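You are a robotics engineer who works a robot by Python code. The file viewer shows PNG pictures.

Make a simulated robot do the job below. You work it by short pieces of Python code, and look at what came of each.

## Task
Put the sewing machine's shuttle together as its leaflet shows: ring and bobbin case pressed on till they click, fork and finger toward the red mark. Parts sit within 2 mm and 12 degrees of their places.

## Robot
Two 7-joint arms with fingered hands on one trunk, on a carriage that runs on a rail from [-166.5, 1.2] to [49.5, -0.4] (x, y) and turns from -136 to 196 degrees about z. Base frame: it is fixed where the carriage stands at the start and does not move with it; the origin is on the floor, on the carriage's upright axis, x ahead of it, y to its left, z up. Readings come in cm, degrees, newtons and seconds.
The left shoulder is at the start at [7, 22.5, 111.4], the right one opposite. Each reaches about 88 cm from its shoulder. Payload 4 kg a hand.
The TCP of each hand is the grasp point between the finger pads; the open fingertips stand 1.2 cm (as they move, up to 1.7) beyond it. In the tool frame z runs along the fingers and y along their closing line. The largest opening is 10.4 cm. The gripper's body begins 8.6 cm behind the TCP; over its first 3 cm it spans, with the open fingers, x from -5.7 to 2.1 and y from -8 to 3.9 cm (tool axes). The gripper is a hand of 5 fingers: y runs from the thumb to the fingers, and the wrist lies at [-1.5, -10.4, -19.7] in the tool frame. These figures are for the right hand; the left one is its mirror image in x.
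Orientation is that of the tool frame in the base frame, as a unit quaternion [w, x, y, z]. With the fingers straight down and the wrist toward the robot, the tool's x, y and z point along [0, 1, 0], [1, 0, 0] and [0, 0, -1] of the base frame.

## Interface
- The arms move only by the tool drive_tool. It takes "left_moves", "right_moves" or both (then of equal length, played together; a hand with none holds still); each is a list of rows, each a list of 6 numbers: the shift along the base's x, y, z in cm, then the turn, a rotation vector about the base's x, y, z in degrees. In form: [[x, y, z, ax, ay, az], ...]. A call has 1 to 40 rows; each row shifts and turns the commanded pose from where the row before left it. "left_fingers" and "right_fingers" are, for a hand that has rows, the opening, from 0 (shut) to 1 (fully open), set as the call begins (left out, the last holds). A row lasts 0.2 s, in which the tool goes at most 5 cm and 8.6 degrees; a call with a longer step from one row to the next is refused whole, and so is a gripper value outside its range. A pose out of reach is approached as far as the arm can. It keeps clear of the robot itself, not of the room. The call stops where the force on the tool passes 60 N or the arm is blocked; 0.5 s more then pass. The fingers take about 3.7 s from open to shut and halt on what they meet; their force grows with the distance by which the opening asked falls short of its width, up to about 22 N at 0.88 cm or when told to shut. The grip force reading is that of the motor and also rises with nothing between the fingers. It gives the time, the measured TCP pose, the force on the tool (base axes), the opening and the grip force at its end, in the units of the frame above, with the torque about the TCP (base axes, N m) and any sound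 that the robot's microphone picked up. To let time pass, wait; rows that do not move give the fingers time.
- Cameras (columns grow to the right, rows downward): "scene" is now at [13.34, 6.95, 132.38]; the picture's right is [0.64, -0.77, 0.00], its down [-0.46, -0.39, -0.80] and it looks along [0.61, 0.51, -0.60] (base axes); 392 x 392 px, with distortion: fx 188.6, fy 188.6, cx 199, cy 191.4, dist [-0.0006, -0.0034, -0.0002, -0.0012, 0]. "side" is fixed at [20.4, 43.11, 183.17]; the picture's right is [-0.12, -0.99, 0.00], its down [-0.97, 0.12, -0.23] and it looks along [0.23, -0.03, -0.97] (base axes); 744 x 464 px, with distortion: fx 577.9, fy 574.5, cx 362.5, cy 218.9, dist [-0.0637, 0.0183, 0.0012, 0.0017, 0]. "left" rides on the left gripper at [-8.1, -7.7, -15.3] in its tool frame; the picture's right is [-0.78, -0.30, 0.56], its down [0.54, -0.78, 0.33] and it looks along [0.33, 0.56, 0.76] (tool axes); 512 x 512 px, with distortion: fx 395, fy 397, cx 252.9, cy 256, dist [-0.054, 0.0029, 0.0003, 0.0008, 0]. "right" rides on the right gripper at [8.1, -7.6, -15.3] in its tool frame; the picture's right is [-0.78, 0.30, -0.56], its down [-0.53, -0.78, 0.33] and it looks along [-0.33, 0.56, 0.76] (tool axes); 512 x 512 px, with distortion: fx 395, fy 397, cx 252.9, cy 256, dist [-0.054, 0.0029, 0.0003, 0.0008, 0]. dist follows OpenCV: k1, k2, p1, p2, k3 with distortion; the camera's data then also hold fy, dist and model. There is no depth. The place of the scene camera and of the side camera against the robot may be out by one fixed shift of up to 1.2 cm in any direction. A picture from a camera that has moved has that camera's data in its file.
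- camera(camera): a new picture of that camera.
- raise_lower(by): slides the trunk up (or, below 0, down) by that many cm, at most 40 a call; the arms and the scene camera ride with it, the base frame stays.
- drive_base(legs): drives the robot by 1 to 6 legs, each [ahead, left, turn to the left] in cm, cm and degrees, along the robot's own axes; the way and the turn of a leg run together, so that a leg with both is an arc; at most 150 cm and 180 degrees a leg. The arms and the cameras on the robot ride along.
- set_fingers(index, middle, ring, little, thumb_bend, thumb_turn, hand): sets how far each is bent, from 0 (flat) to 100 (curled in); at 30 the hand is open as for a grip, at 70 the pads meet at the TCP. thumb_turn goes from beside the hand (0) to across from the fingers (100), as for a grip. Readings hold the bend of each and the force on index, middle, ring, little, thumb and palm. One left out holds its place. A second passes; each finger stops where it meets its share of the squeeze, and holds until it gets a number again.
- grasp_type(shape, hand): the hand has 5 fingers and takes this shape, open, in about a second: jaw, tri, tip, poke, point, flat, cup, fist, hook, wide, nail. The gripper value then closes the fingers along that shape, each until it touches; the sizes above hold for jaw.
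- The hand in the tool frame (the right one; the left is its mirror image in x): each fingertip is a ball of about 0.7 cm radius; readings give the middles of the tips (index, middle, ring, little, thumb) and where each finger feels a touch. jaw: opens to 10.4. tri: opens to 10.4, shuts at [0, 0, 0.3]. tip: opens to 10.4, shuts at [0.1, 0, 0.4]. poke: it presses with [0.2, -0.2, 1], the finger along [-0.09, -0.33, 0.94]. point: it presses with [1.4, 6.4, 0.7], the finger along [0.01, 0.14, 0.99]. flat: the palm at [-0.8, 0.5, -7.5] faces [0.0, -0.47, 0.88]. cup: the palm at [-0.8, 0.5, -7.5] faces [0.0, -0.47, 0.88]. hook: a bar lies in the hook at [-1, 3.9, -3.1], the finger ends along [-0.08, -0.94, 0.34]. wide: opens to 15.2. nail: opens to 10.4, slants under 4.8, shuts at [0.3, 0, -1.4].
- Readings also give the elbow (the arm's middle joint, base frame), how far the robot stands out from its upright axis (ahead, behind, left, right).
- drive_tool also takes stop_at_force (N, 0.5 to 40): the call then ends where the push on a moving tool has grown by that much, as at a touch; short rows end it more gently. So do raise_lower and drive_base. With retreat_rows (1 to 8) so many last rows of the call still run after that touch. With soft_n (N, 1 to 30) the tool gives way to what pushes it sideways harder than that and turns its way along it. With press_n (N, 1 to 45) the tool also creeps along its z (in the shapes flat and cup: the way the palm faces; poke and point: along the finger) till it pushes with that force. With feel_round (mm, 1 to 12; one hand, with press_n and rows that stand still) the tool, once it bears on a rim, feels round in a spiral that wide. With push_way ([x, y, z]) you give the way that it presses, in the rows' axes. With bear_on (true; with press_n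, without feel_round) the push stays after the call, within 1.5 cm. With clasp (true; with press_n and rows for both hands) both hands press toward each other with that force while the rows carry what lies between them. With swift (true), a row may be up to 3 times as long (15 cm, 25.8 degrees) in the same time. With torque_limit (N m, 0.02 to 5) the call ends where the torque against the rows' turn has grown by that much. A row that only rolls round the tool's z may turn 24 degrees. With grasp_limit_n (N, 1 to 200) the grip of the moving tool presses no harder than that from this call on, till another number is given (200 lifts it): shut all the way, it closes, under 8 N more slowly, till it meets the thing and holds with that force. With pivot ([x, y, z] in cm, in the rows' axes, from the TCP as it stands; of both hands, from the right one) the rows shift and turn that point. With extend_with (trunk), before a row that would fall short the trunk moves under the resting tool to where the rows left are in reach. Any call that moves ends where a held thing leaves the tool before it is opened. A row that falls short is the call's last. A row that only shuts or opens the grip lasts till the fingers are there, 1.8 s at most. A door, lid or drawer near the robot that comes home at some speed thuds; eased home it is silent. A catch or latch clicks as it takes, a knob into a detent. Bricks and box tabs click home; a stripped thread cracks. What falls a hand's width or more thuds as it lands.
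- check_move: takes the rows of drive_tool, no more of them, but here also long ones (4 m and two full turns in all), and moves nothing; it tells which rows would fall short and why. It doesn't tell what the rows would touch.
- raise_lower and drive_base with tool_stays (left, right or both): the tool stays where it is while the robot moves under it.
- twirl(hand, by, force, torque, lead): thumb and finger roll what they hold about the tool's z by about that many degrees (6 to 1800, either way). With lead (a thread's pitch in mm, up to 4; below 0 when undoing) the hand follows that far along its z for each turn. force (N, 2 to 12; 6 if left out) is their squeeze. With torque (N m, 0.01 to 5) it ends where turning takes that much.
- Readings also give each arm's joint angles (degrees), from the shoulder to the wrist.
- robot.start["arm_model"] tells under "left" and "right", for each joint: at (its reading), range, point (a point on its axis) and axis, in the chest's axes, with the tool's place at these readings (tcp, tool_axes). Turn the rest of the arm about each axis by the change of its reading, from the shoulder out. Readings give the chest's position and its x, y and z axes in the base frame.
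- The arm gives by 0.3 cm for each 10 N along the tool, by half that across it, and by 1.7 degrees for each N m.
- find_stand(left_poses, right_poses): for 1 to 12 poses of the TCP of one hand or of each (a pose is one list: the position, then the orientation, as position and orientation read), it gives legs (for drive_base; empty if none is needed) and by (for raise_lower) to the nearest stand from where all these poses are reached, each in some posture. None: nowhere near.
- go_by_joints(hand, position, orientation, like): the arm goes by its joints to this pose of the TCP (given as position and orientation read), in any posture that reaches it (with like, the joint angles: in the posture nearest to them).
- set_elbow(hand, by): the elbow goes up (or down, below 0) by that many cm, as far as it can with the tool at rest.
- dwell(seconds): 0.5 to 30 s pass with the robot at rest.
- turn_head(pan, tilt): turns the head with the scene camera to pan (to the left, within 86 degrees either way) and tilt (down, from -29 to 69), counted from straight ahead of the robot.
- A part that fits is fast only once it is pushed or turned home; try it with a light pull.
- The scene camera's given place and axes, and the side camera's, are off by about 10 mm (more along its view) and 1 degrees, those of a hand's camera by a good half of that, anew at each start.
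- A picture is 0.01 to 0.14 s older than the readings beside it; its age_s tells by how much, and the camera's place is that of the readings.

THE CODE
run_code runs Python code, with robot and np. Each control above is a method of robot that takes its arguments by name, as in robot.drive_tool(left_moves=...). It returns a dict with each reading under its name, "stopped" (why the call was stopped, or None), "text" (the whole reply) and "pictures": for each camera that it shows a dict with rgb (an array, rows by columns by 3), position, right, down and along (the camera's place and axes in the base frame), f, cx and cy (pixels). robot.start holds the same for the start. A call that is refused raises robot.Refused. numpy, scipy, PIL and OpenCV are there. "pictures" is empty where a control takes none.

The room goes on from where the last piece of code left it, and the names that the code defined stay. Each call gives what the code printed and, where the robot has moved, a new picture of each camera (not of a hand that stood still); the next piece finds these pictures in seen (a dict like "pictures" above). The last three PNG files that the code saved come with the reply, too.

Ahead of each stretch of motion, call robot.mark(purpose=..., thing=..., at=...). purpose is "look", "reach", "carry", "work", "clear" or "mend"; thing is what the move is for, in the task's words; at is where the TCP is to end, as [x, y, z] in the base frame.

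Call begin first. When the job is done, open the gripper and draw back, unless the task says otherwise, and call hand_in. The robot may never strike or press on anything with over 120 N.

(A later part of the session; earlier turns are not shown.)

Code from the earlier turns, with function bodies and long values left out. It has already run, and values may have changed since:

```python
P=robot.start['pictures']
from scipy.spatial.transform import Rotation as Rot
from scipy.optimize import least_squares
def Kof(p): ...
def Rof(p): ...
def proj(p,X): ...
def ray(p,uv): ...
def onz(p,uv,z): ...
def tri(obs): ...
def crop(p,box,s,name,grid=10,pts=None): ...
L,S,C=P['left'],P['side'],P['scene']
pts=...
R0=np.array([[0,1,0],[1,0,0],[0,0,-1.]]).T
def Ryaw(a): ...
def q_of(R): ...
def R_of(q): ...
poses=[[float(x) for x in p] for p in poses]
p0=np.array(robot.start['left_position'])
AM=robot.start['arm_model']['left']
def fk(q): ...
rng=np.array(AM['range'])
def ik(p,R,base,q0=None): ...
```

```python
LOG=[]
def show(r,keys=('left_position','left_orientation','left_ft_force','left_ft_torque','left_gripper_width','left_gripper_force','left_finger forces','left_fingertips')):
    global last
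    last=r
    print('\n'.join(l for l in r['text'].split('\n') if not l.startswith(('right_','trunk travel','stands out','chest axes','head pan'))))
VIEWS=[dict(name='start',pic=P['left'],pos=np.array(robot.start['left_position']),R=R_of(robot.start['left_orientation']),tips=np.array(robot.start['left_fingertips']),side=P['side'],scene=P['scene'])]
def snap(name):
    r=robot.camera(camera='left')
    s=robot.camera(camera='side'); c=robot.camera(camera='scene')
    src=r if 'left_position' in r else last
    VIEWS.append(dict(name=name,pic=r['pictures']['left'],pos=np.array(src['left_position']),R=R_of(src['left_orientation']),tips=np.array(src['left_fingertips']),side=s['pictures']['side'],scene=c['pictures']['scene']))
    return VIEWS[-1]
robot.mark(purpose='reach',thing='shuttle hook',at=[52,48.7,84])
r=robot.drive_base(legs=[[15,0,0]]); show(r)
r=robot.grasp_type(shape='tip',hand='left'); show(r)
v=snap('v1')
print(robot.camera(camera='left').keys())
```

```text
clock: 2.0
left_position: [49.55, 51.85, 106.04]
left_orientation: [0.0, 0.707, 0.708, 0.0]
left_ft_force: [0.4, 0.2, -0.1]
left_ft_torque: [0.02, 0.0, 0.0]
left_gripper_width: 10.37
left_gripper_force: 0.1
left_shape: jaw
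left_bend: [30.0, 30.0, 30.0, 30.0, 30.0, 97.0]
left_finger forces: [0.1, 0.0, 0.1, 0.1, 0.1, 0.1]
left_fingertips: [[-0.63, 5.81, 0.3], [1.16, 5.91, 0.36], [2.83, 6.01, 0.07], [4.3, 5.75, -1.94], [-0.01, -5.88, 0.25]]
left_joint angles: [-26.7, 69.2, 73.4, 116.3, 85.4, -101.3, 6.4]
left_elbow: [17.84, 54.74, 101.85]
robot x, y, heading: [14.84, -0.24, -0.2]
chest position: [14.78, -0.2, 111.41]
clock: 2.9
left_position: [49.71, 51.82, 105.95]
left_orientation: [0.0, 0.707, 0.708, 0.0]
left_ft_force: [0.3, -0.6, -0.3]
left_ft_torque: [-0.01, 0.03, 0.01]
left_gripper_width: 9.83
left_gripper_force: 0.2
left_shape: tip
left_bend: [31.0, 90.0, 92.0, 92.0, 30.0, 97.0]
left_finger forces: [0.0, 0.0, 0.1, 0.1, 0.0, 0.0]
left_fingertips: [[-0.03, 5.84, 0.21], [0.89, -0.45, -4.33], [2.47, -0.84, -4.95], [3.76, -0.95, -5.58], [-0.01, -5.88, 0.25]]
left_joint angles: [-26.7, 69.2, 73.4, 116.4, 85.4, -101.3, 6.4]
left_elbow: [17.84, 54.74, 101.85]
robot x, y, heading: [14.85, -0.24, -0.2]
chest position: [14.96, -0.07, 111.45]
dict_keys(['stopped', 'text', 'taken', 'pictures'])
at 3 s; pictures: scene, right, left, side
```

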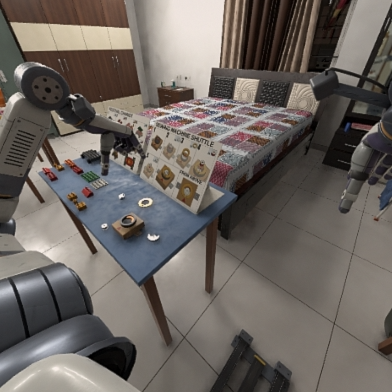

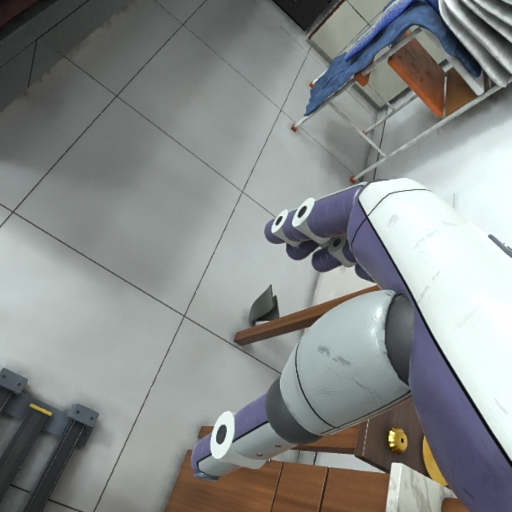

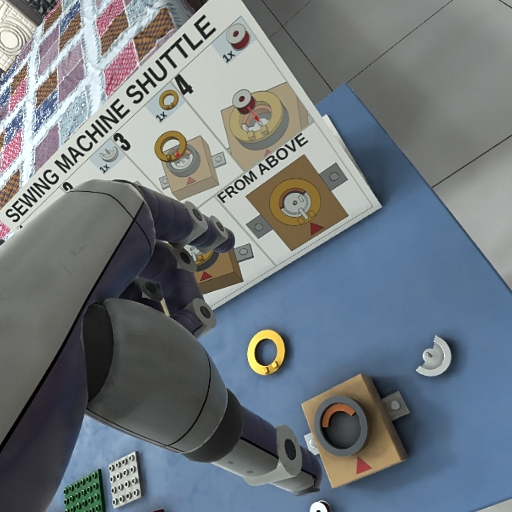

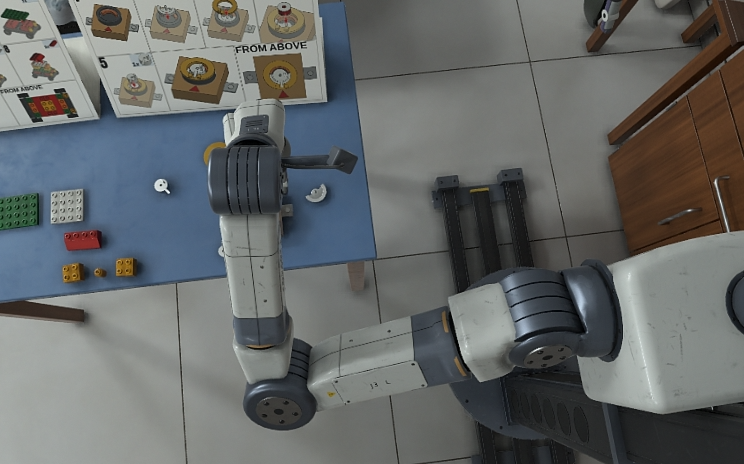

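```python
for v in VIEWS:
    p=v['pic']; print(v['name'],p['position'],v['pos'],v['R'].T@(p['position']-v['pos'])); print(np.round(Rof(p)@v['R'],4).tolist())
print(last['left_orientation'],seen['left']['position'])
L1=VIEWS[1]['pic']
crop(L1,(290,320,470,500),7,'a.png')
crop(L1,(235,320,300,385),14,'b.png')
```

```text
start [ 27.06  43.79 121.33] [ 34.7   51.96 106.06] [ -8.16  -7.65 -15.27]
[[-0.776, -0.2979, 0.5559], [0.5361, -0.7759, 0.3325], [0.3323, 0.5561, 0.7618]]
v1 [ 41.82  43.65 121.26] [ 49.71  51.82 105.95] [ -8.16  -7.9  -15.31]
[[-0.7752, -0.2978, 0.5572], [0.5371, -0.775, 0.333], [0.3327, 0.5574, 0.7607]]
[0.0, 0.707, 0.708, 0.0] [ 41.82  43.65 121.26]
at 3 s; pictures: a.png, b.png
```

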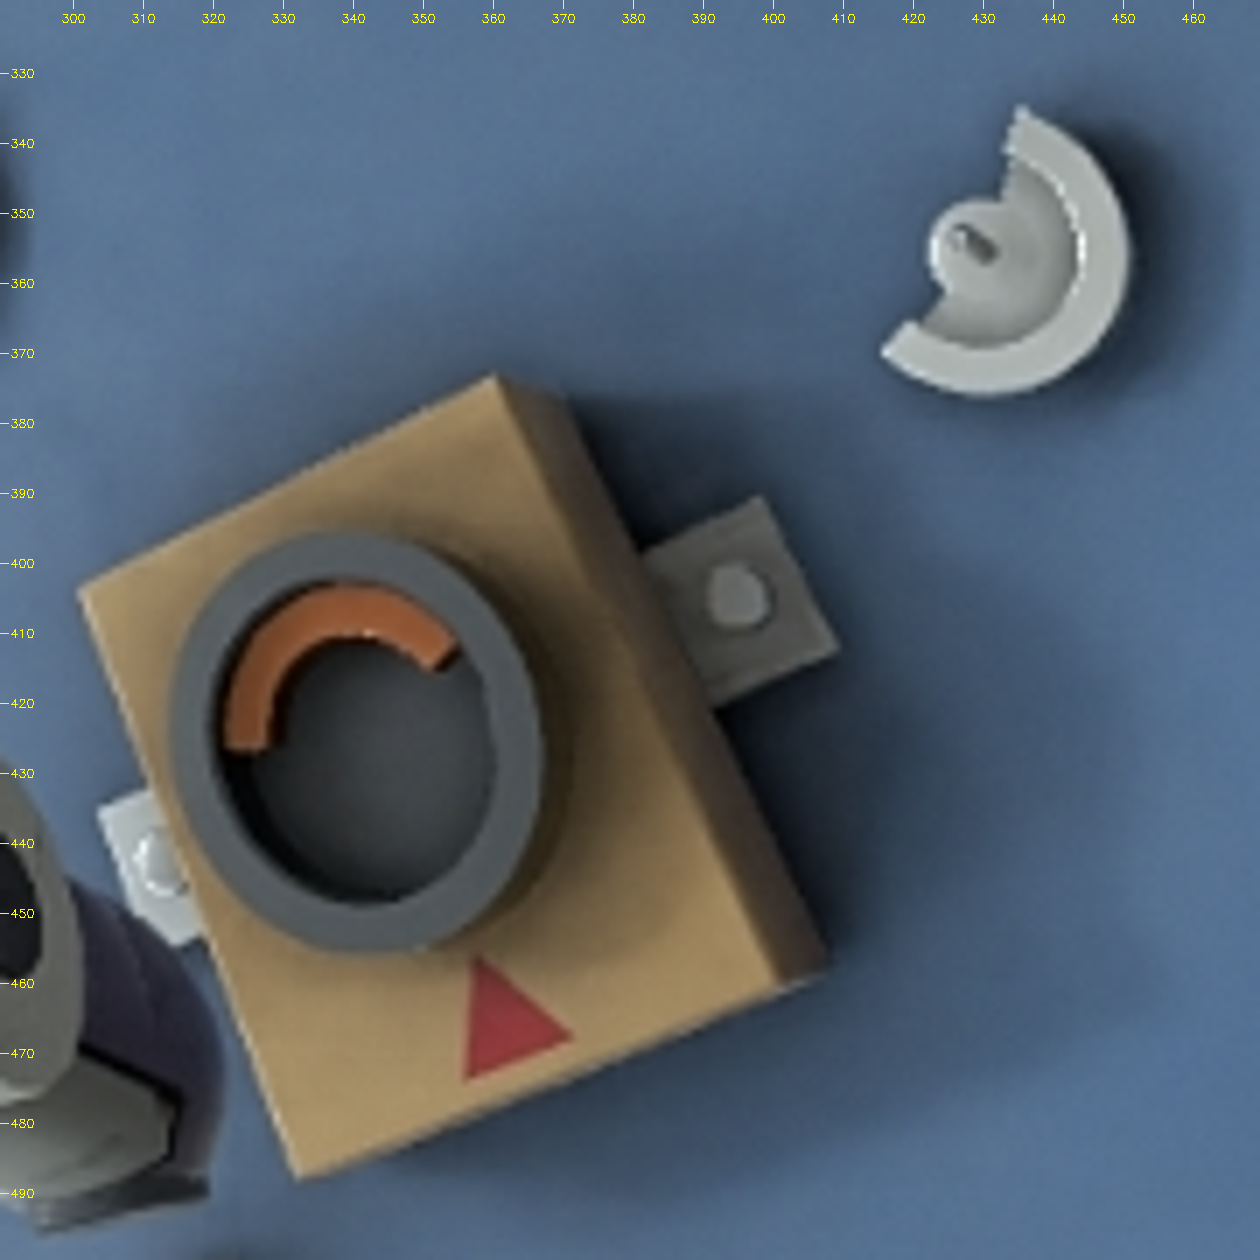

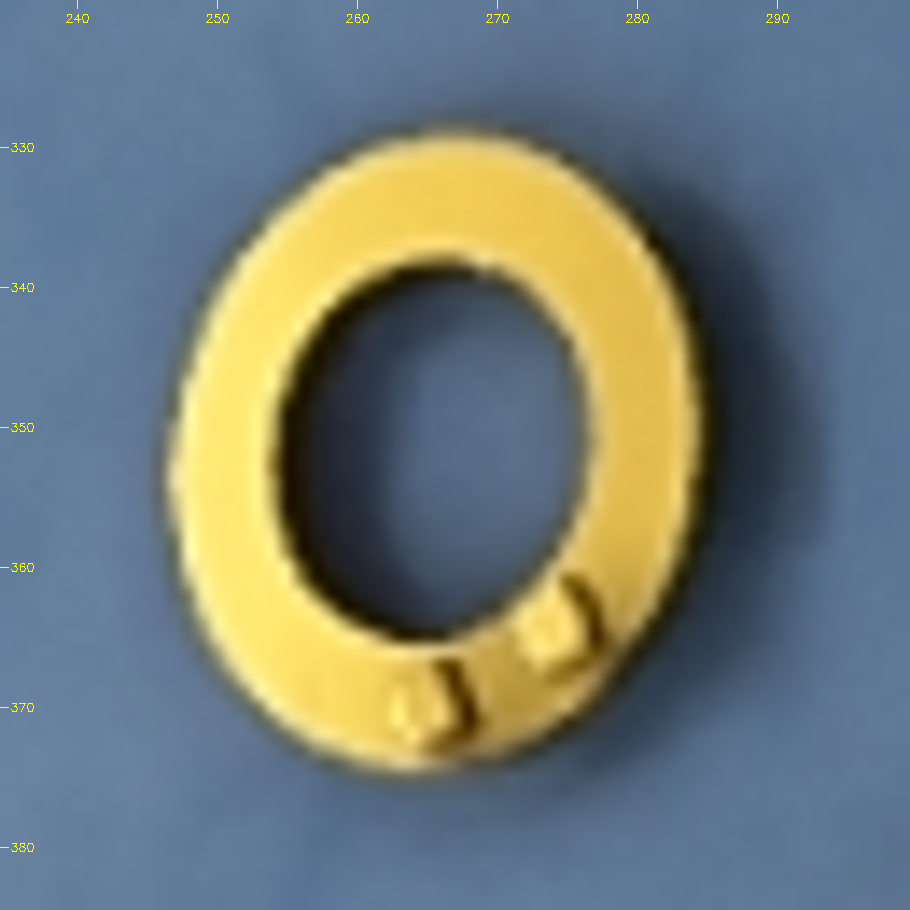

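```python
def cp(box,s,X,Y): return (box[0]+X/s-.5,box[1]+Y/s-.5)
b0=(250,210);b1=(290,320)
OBS={
'FR':{0:cp(b0,8,472,424),1:cp(b1,7,496,373)},
'FL':{0:cp(b0,8,80,682),1:cp(b1,7,76,592)},
'NR':{0:cp(b0,8,697,918),1:cp(b1,7,780,988)},
'NL':{0:cp(b0,8,264,1167),1:cp(b1,7,298,1181)},
'T0':{0:cp(b0,8,428,930),1:cp(b1,7,477,952)},
'T1':{0:cp(b0,8,416,1052),1:cp(b1,7,465,1082)},
'T2':{0:cp(b0,8,513,995),1:cp(b1,7,575,1038)},
'tabRF':{0:cp(b0,8,722,536),1:cp(b1,7,762,494)},
'tabRN':{0:cp(b0,8,787,660),1:cp(b1,7,841,650)},
'tabLF':{0:cp(b0,8,107,916),1:cp(b1,7,97,808)},
'hA':{0:cp(b0,8,823,385),1:cp(b1,7,879,353)},
'pin':{0:cp(b0,8,894,254),1:cp(b1,7,958,233)},
}
for k,o in OBS.items():
    print(k,*tri([(VIEWS[i]['pic'],uv) for i,uv in o.items()]))
```

```text
FR [52.03 55.33 79.18] [array([ 0.3, -0.2]), array([-0.4,  0.2])]
FL [51.96 63.24 79.15] [array([ 0.6, -0.2]), array([-0.7,  0.3])]
NR [43.09 55.35 79.4 ] [array([ 0.6, -0.3]), array([-0.8,  0.3])]
NL [43.12 63.15 79.17] [array([ 0.6, -0.2]), array([-0.7,  0.3])]
T0 [44.93 59.12 79.53] [array([ 0.6, -0.3]), array([-0.8,  0.3])]
T1 [43.49 60.14 79.23] [array([ 0.6, -0.3]), array([-0.7,  0.3])]
T2 [43.48 58.35 79.33] [array([ 0.7, -0.3]), array([-0.9,  0.3])]
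tabRF [49.25 53.06 76.87] [array([ 0.6, -0.3]), array([-0.7,  0.3])]
tabRN [46.84 53.03 77.01] [array([ 0.5, -0.2]), array([-0.6,  0.3])]
tabLF [49.31 65.42 76.63] [array([ 0.7, -0.3]), array([-0.8,  0.3])]
hA [50.17 50.43 77.59] [array([ 0.7, -0.4]), array([-0.8,  0.4])]
pin [51.01 48.46 78.35] [array([ 0.4, -0.2]), array([-0.5,  0.2])]
at 3 s; pictures: none, as the robot has not moved
```

```python
RCT=Rof(VIEWS[0]['pic'])@VIEWS[0]['R']   # rows: camera axes in tool frame
TCT=np.array([-8.1,-7.7,-15.3])
def campic(pos,R,rct=None,tct=None,rgb=None):
    rct=RCT if rct is None else rct; tct=TCT if tct is None else tct
    A=rct@R.T
    d=dict(L); d.update(position=np.array(pos)+R@tct,right=A[0],down=A[1],along=A[2],rgb=rgb); return d
X=[[52,55.3,79.2],[52,63.2,79.2],[43.1,55.3,79.2],[43.1,63.2,79.2],[48,59.2,80.5],[51,48.5,78],[60.5,66,77],[41.5,66,77.5],[55.5,77,78]]
for pos,y in [((50.3,50.2,96),10),((50.3,50.2,96),15),((51,48.5,90),31),((51,48.5,85),31),((51,48.5,82),31)]:
    print(pos,y,proj(campic(pos,Ryaw(y)),X).round(0).tolist())
print(proj(campic([0,0,0],np.eye(3)),[[0,0,0.4],[-0.03,5.84,.21],[0,-5.88,.25]]))
```

```text
(50.3, 50.2, 96) 10 [[308.0, 366.0], [236.0, 389.0], [334.0, 479.0], [251.0, 493.0], [271.0, 424.0], [390.0, 357.0], [218.0, 320.0], [239.0, 514.0], [145.0, 388.0]]
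(50.3, 50.2, 96) 15 [[309.0, 361.0], [236.0, 376.0], [325.0, 474.0], [243.0, 479.0], [268.0, 414.0], [391.0, 358.0], [223.0, 306.0], [231.0, 498.0], [148.0, 367.0]]
(51, 48.5, 90) 31 [[259.0, 339.0], [187.0, 334.0], [242.0, 462.0], [167.0, 439.0], [203.0, 384.0], [346.0, 362.0], [198.0, 255.0], [156.0, 451.0], [114.0, 299.0]]
(51, 48.5, 85) 31 [[220.0, 327.0], [145.0, 322.0], [197.0, 467.0], [119.0, 440.0], [156.0, 378.0], [316.0, 351.0], [163.0, 237.0], [110.0, 453.0], [76.0, 287.0]]
(51, 48.5, 82) 31 [[191.0, 317.0], [115.0, 314.0], [162.0, 470.0], [84.0, 440.0], [121.0, 373.0], [292.0, 343.0], [139.0, 225.0], [78.0, 454.0], [50.0, 278.0]]
[[256.   331.13]
 [222.9  237.61]
 [298.47 459.84]]
at 3 s; pictures: none, as the robot has not moved
```

```python
cmd=dict(p=np.array([49.58,51.81,105.98]),R=Ryaw(-0.08))
def rows_to(wps,vmax=3.0,wmax=6.0,nmin=1,ease=True):
    # wps: list of (p,R); one flowing path through them
    ps=[cmd['p']]+[np.array(w[0],float) for w in wps]; Rs=[cmd['R']]+[w[1] for w in wps]
    cost=[max(np.linalg.norm(ps[i+1]-ps[i])/vmax,np.degrees(Rot.from_matrix(Rs[i+1]@Rs[i].T).magnitude())/wmax,1e-6) for i in range(len(wps))]
    cum=np.r_[0,np.cumsum(cost)]
    n=int(min(40,max(nmin,np.ceil(cum[-1]*(1.3 if ease else 1)))))
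    u=np.linspace(0,1,n+1)
    if ease: u=0.4*u+0.6*(3*u**2-2*u**3)
    PP=[];RR=[]
    for s in u*cum[-1]:
        i=min(np.searchsorted(cum,s,side='right')-1,len(wps)-1);f=(s-cum[i])/cost[i]
        PP.append(ps[i]+f*(ps[i+1]-ps[i]));RR.append(Rot.from_rotvec(f*Rot.from_matrix(Rs[i+1]@Rs[i].T).as_rotvec()).as_matrix()@Rs[i])
    PP=np.array(PP)
    if len(wps)>1 and n>3: PP[1:-1]=0.25*PP[:-2]+0.5*PP[1:-1]+0.25*PP[2:]
    return [[float(x) for x in np.r_[PP[i+1]-PP[i],Rot.from_matrix(RR[i+1]@RR[i].T).as_rotvec(degrees=True)]] for i in range(n)]
def go(wps,fingers=None,vmax=3.0,wmax=6.0,nmin=1,still=0,ease=True,**kw):
    rows=rows_to(wps,vmax,wmax,nmin,ease)+[[0.]*6]*still
    if fingers is not None: kw['left_fingers']=float(fingers)
    r=robot.drive_tool(left_moves=rows,**kw)
    cmd['p']=np.array(wps[-1][0],float);cmd['R']=wps[-1][1]
    LOG.append((dict(cmd),r)); show(r)
    print('cmd',cmd['p'],'err',np.array(r['left_position'])-cmd['p'],Rot.from_matrix(R_of(r['left_orientation'])@cmd['R'].T).as_rotvec(degrees=True),'stopped',r['stopped'])
    return r
r=go([((50.4,50,94),Ryaw(12))],fingers=0.2,nmin=12)
v=snap('v2'); v['cmd']=dict(cmd)
print(v['pic']['position']-v['R']@TCT)
```

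```text
clock: 5.8
left_position: [50.49, 50.02, 94.08]
left_orientation: [-0.001, 0.63, 0.776, -0.001]
left_ft_force: [0.0, -0.8, -0.1]
left_ft_torque: [0.02, 0.0, 0.02]
left_gripper_width: 2.06
left_gripper_force: 0.0
left_shape: tip
left_bend: [61.0, 93.0, 95.0, 96.0, 62.0, 100.0]
left_finger forces: [0.0, 0.0, 0.0, 0.1, 0.1, 0.0]
left_fingertips: [[0.02, 1.78, 0.39], [0.88, -0.44, -4.69], [2.51, -0.71, -5.42], [3.62, -0.87, -6.22], [0.06, -1.76, 0.28]]
left_joint angles: [-32.9, 56.3, 60.7, 128.2, 66.8, -89.0, 17.4]
left_elbow: [13.35, 51.6, 96.29]
left joints allow a turn about the tool's z of: [200.0, -70.0]
robot x, y, heading: [14.85, -0.24, -0.2]
chest position: [14.97, -0.07, 111.46]
cmd [50.4 50.  94. ] err [0.09 0.02 0.08] [-0.02  0.16 -0.14] stopped None
[50.38 49.89 94.04]
at 6 s; pictures: scene, left, side
```

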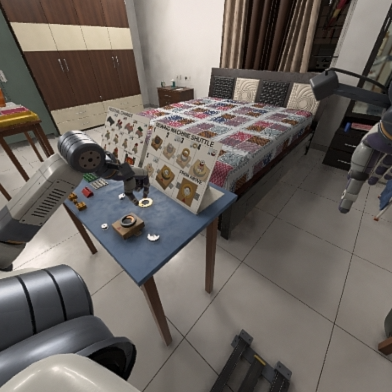

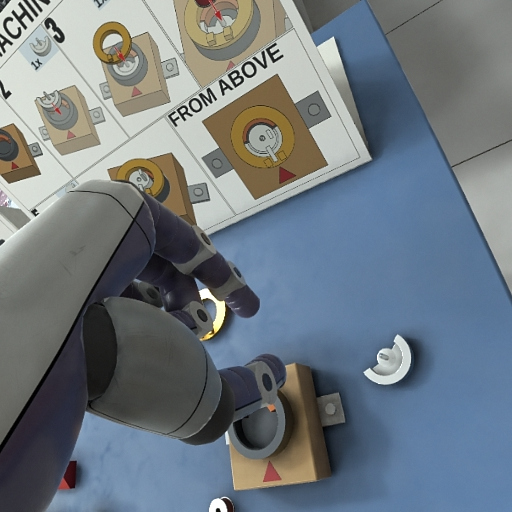

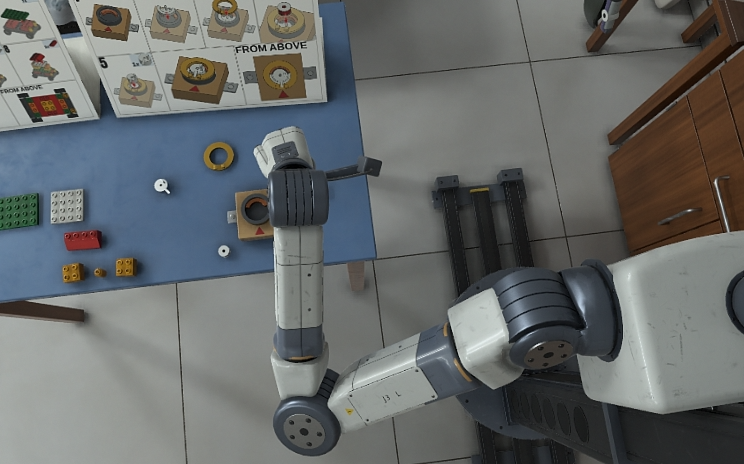

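```python
L2=VIEWS[2]['pic']
crop(L2,(200,320,430,500),6,'a.png')
crop(L2,(170,220,310,430),6,'b.png',pts=proj(campic([0,0,0],np.eye(3)),VIEWS[2]['tips']))
crop(L2,(0,0,200,210),6,'c.png')
```

```text
at 6 s; pictures: a.png, b.png, c.png
```

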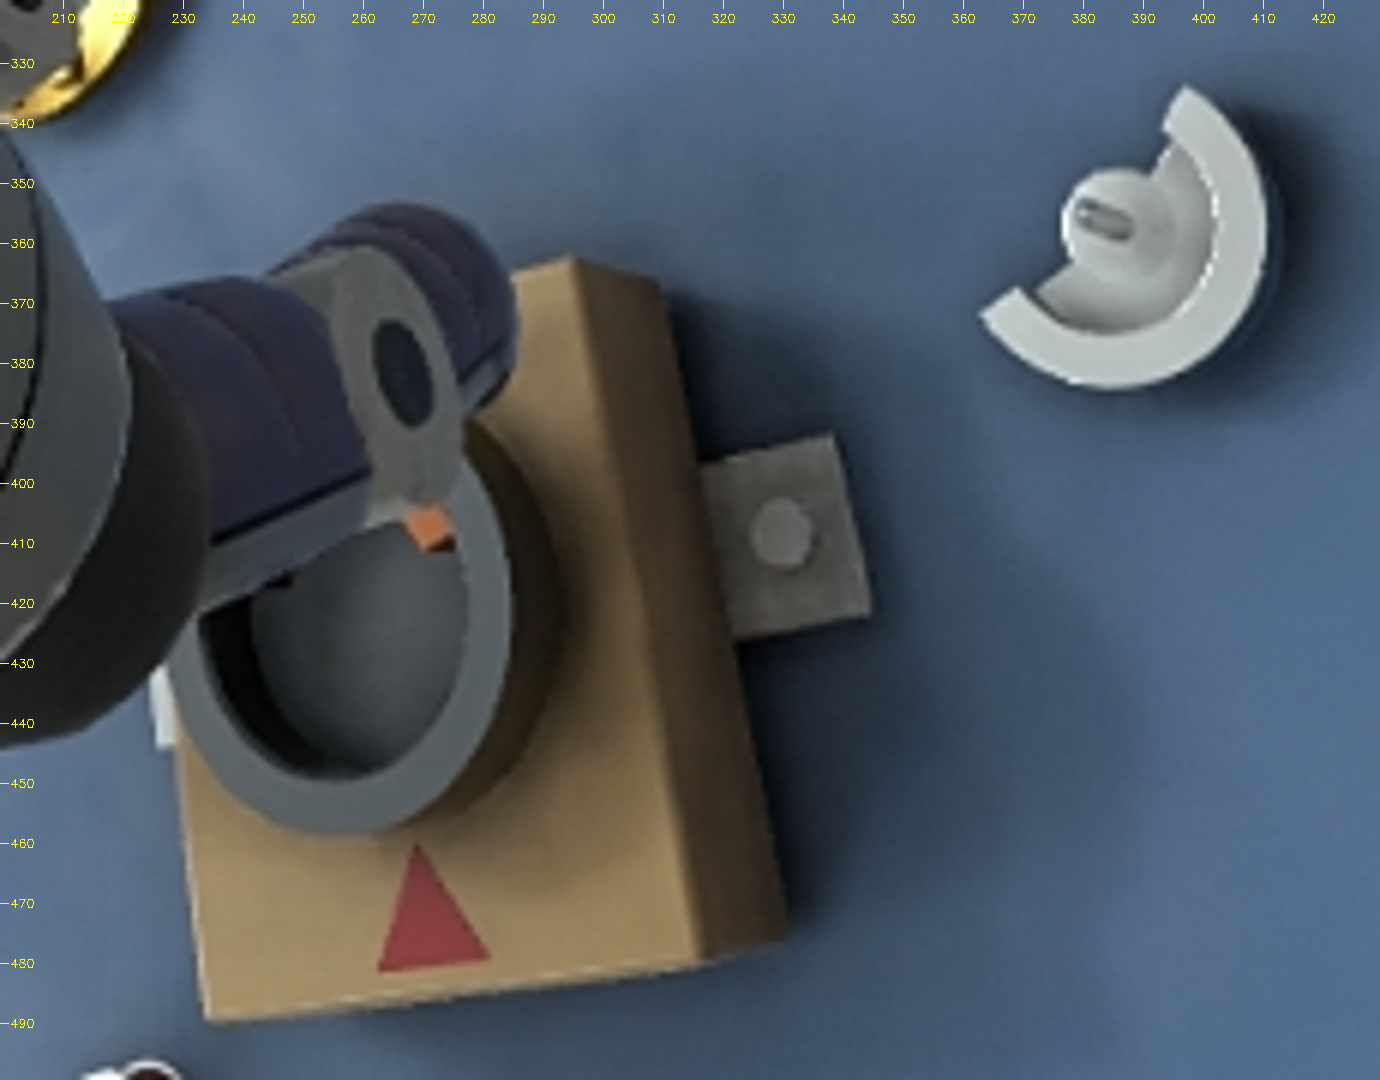

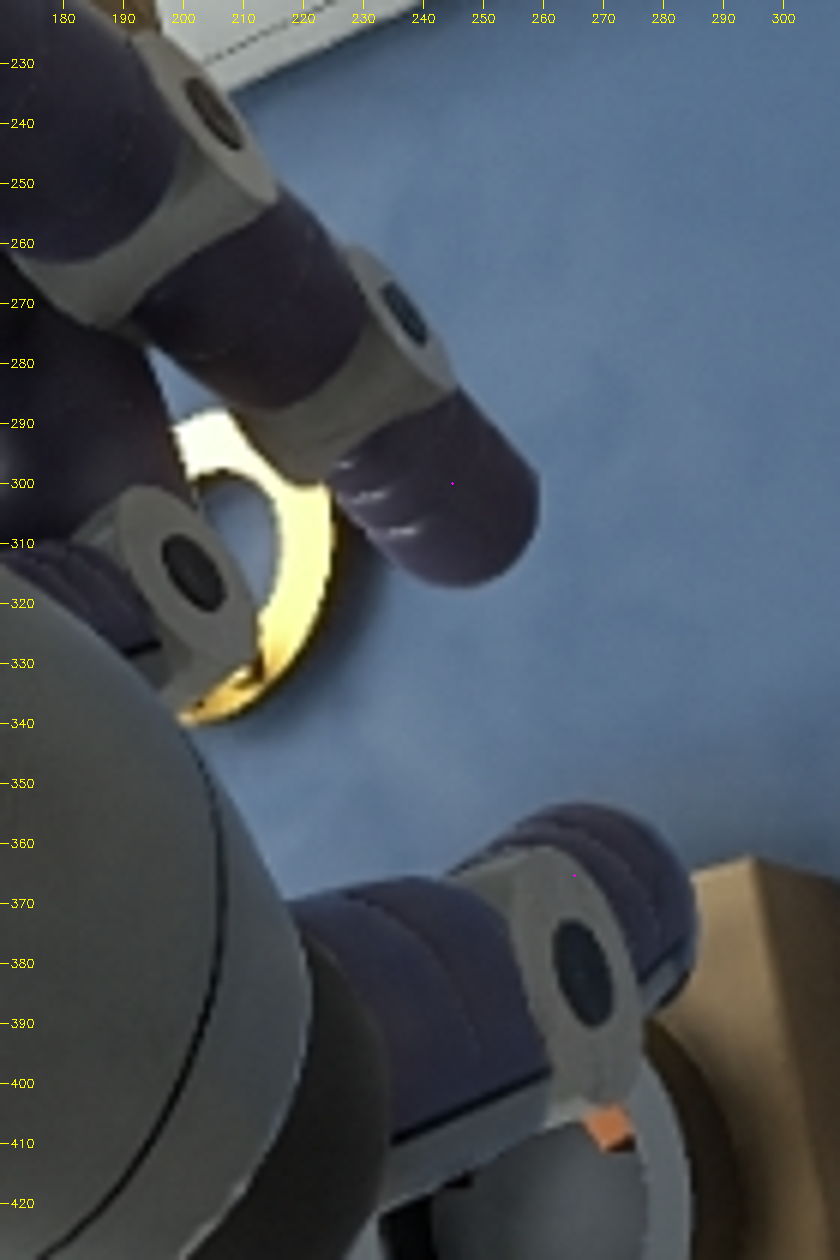

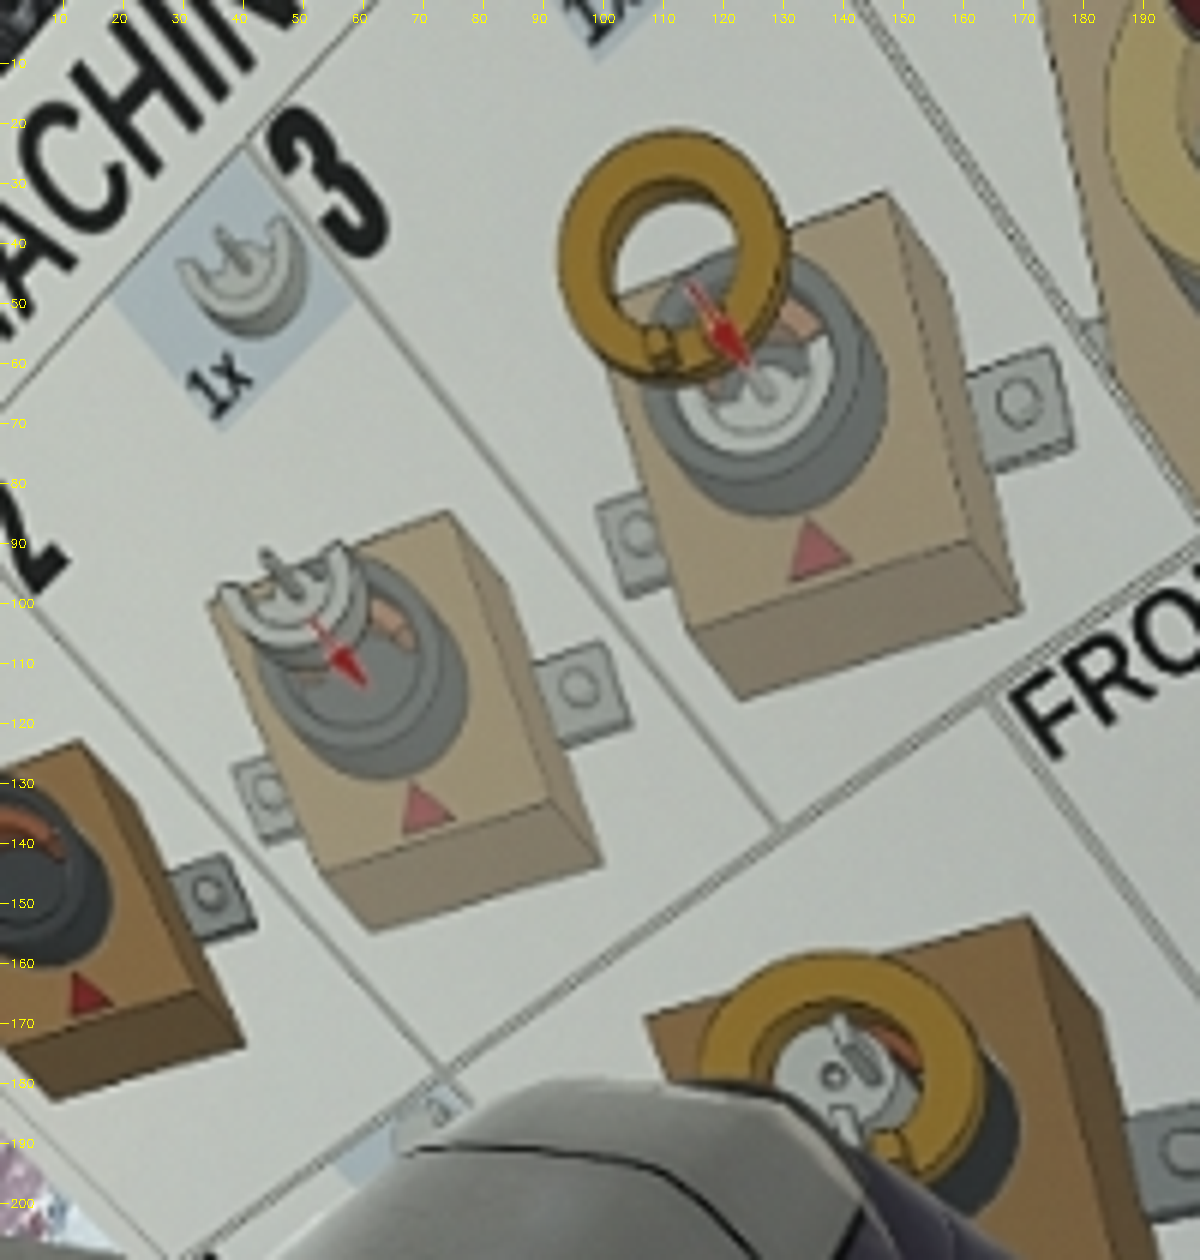

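```python
b2=(200,320)
for k,(X_,Y_) in {'FR':(572,255),'NR':(699,966),'NL':(206,1024),'T0':(417,842),'T1':(377,972),'T2':(491,958),'tabRF':(834,434),'tabRN':(872,614),'hA':(977,315),'pin':(1084,210)}.items():
    OBS[k][2]=cp(b2,6,X_,Y_)
OBS['hB']={0:cp(b0,8,960,149),1:cp(b1,7,1021,104),2:cp(b2,6,1186,83)}
OBS['hAi']={0:cp(b0,8,850,349),1:cp(b1,7,909,319),2:cp(b2,6,1018,286)}
OBS['pinb']={0:cp(b0,8,930,292),1:cp(b1,7,988,253),2:cp(b2,6,1122,227)}
OBS['NRb']={0:cp(b0,8,768,947),1:cp(b1,7,836,968),2:cp(b2,6,791,938)}
OBS['drR']={0:cp(b0,8,390,680),1:cp(b1,7,437,672),2:cp(b2,6,424,552)}
for k,o in OBS.items():
    print(k,*tri([(VIEWS[i]['pic'],uv) for i,uv in o.items()]))
```

```text
FR [51.96 55.3  79.33] [array([ 0.2, -0.2]), array([-0.3,  0.6]), array([ 0.1, -0.4])]
FL [51.96 63.24 79.15] [array([ 0.6, -0.2]), array([-0.7,  0.3])]
NR [43.08 55.33 79.39] [array([ 0.8, -0.2]), array([-0.5,  0.4]), array([-0.5, -0.3])]
NL [43.1  63.12 79.19] [array([ 0.8, -0.2]), array([-0.5,  0.5]), array([-0.4, -0.4])]
T0 [44.94 59.13 79.44] [array([ 0.9, -0.1]), array([-0.6,  0.2]), array([-0.5, -0.1])]
T1 [43.47 60.12 79.27] [array([ 0.7, -0.2]), array([-0.6,  0.5]), array([-0.3, -0.3])]
T2 [43.46 58.34 79.3 ] [array([ 0.9, -0.2]), array([-0.6,  0.4]), array([-0.6, -0.3])]
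tabRF [49.2  53.04 76.95] [array([ 0.7, -0.3]), array([-0.4,  0.6]), array([-0.4, -0.5])]
tabRN [46.82 53.01 77.04] [array([ 0.6, -0.2]), array([-0.5,  0.4]), array([-0.2, -0.3])]
tabLF [49.31 65.42 76.63] [array([ 0.7, -0.3]), array([-0.8,  0.3])]
hA [50.13 50.42 77.64] [array([ 0.8, -0.3]), array([-0.6,  0.6]), array([-0.3, -0.4])]
pin [50.93 48.44 78.47] [array([ 0.5, -0.2]), array([-0.2,  0.6]), array([-0.4, -0.6])]
hB [52.3  46.86 77.71] [array([ 0.5, -0.4]), array([-0.6,  0.9]), array([ 0. , -0.6])]
hAi [50.35 49.77 77.73] [array([ 0.8, -0.3]), array([-0.5,  0.5]), array([-0.6, -0.4])]
pinb [50.85 48.4  76.99] [array([ 0.7, -0.3]), array([-0.6,  0.3]), array([-0.3, -0.1])]
NRb [43.13 55.22 76.81] [array([ 1.1, -0.3]), array([-0.9,  0.4]), array([-0.5, -0.2])]
drR [48.4  57.81 80.28] [array([ 0.9, -0.5]), array([-1.2,  0.6]), array([0.2, 0. ])]
at 6 s; pictures: none, as the robot has not moved
```

```python
robot.mark(purpose='reach',thing='shuttle hook',at=[50.9,48.4,78.8])
r=go([((50.9,48.42,82.5),Ryaw(31.4))],fingers=0.105,nmin=8)
v=snap('v3'); v['cmd']=dict(cmd)
print(v['pic']['position']-v['R']@TCT)
crop(v['pic'],(190,270,360,410),8,'a.png',pts=proj(campic([0,0,0],np.eye(3)),v['tips']))
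```

```text
clock: 7.8
left_position: [50.93, 48.37, 82.41]
left_orientation: [-0.002, 0.489, 0.872, 0.0]
left_ft_force: [-0.4, -0.3, 0.1]
left_ft_torque: [-0.03, -0.02, -0.02]
left_gripper_width: 0.97
left_gripper_force: 0.0
left_shape: tip
left_bend: [64.0, 93.0, 95.0, 96.0, 66.0, 100.0]
left_finger forces: [0.0, 0.1, 0.0, 0.0, 0.0, 0.0]
left_fingertips: [[-0.02, 1.34, 0.45], [0.88, -0.44, -4.69], [2.49, -0.7, -5.62], [3.62, -0.87, -6.22], [0.01, -1.41, 0.31]]
left_joint angles: [-34.8, 48.5, 38.7, 132.0, 37.3, -80.8, 41.1]
left_elbow: [10.83, 48.67, 92.72]
left joints allow a turn about the tool's z of: [220.0, -50.0]
robot x, y, heading: [14.85, -0.24, -0.2]
chest position: [14.97, -0.07, 111.48]
cmd [50.9  48.42 82.5 ] err [ 0.03 -0.05 -0.09] [0.11 0.2  0.03] stopped None
[50.84 48.27 82.39]
at 8 s; pictures: scene, left, side, a.png
```

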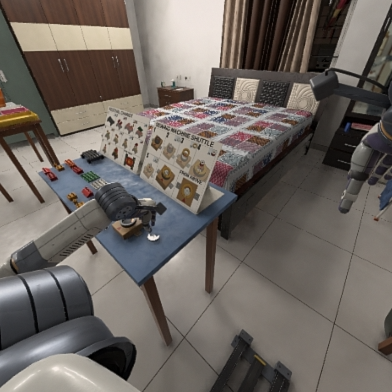

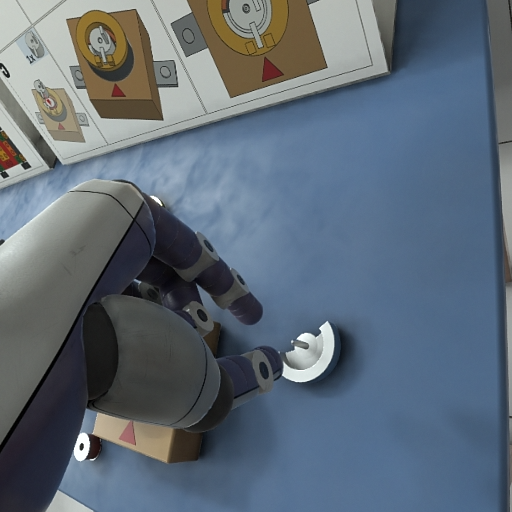

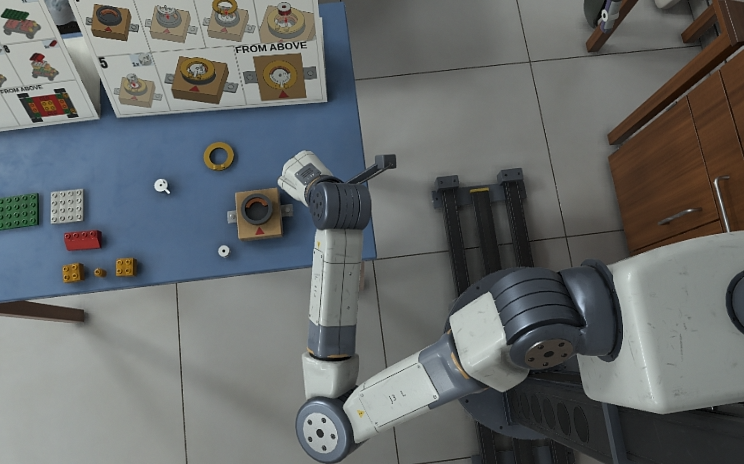

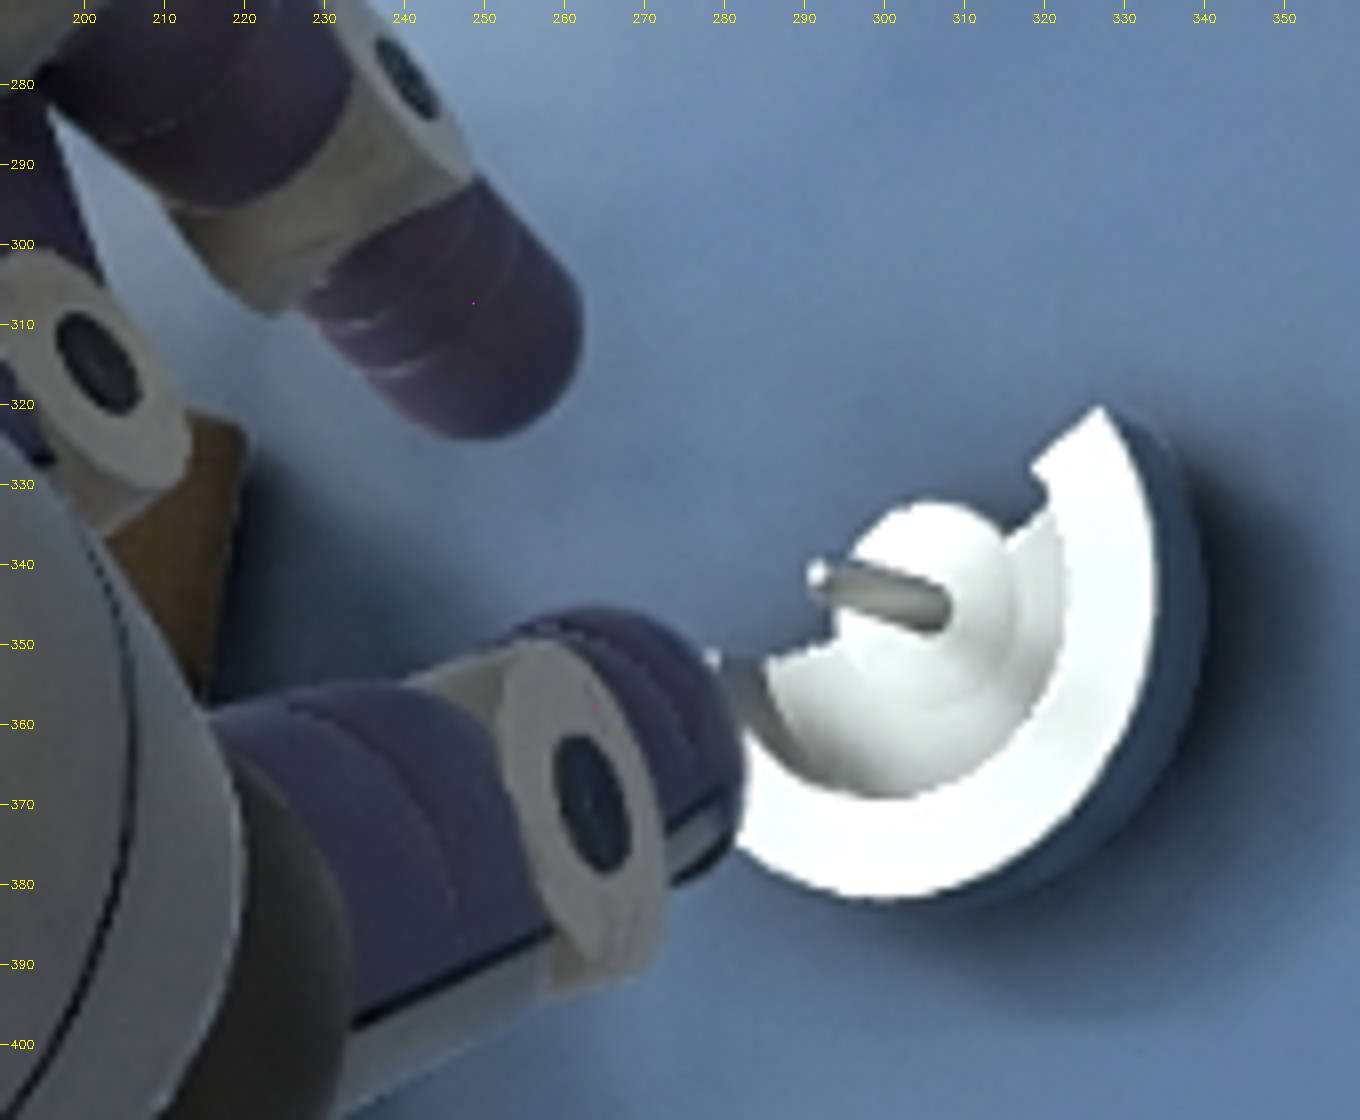

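```python
L3=VIEWS[3]['pic']
crop(L3,(60,390,220,480),8,'a.png')
crop(L1,(195,200,260,270),12,'b.png',pts=proj(campic([0,0,0],np.eye(3)),VIEWS[1]['tips']))
crop(L1,(255,410,340,505),10,'c.png',pts=proj(campic([0,0,0],np.eye(3)),VIEWS[1]['tips']))
```

```text
at 8 s; pictures: a.png, b.png, c.png
```

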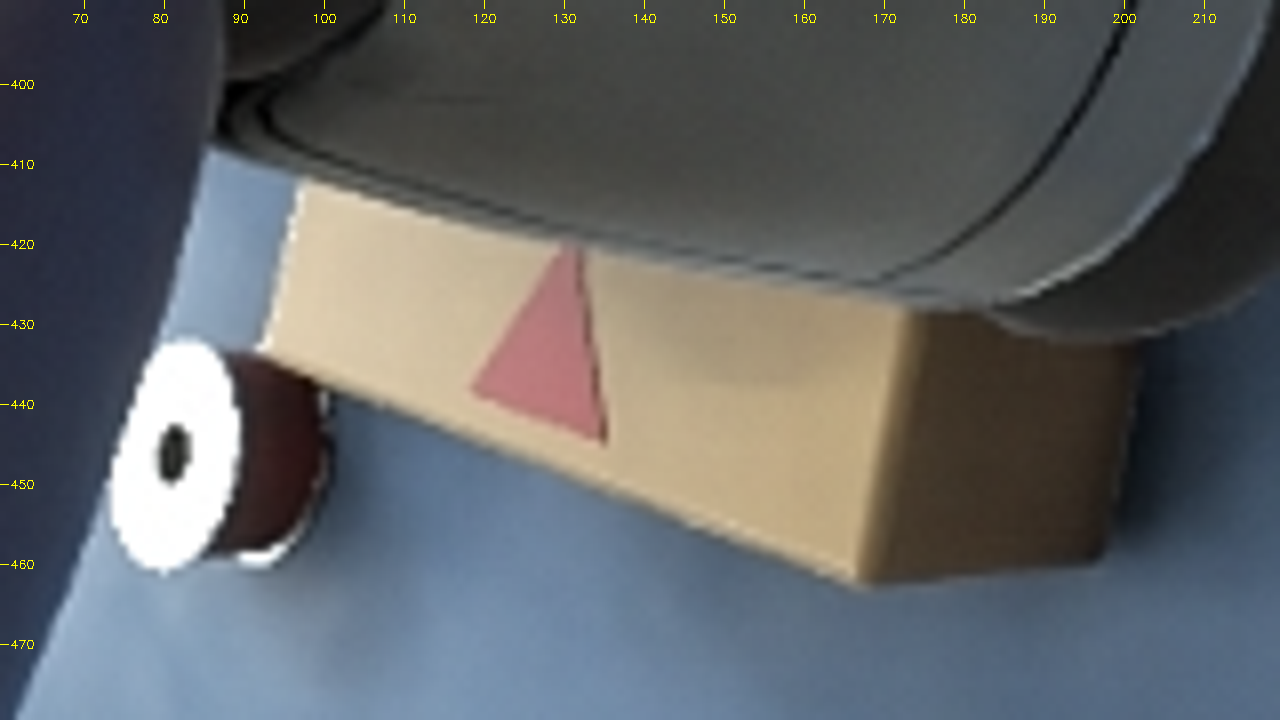

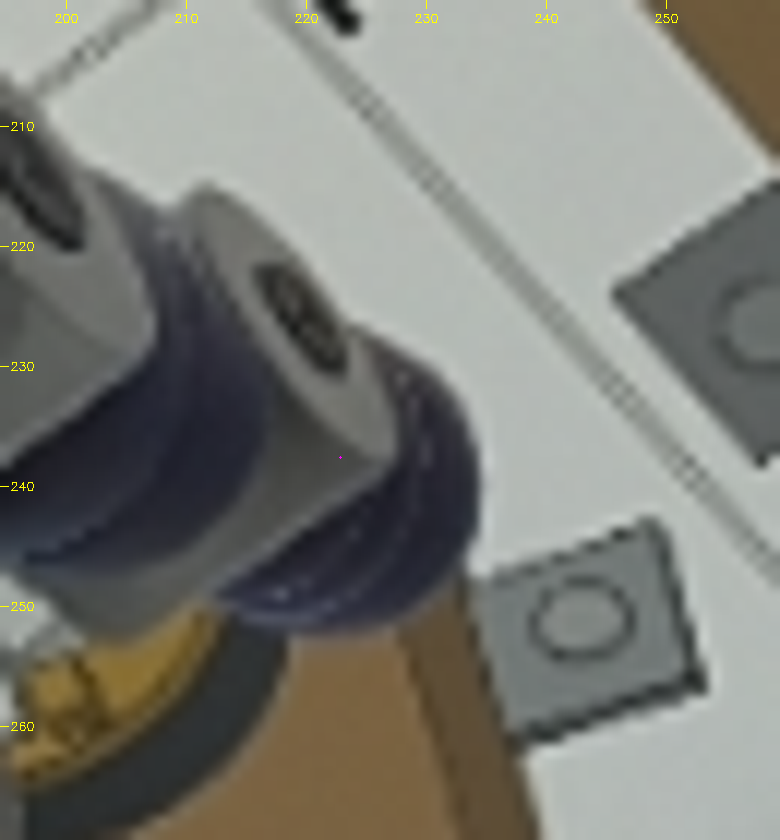

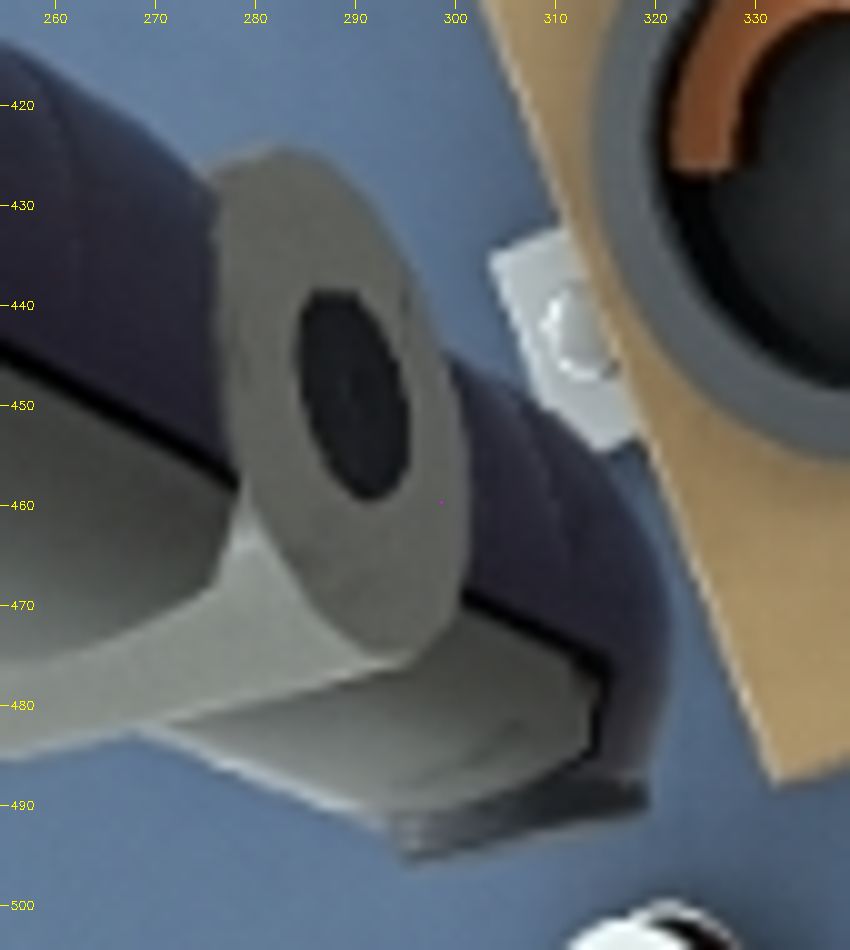

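```python
crop(L3,(0,0,190,160),7,'a.png')
crop(L2,(195,65,340,210),8,'b.png')
crop(L1,(210,15,320,180),7,'c.png')
```

```text
at 8 s; pictures: a.png, b.png, c.png
```

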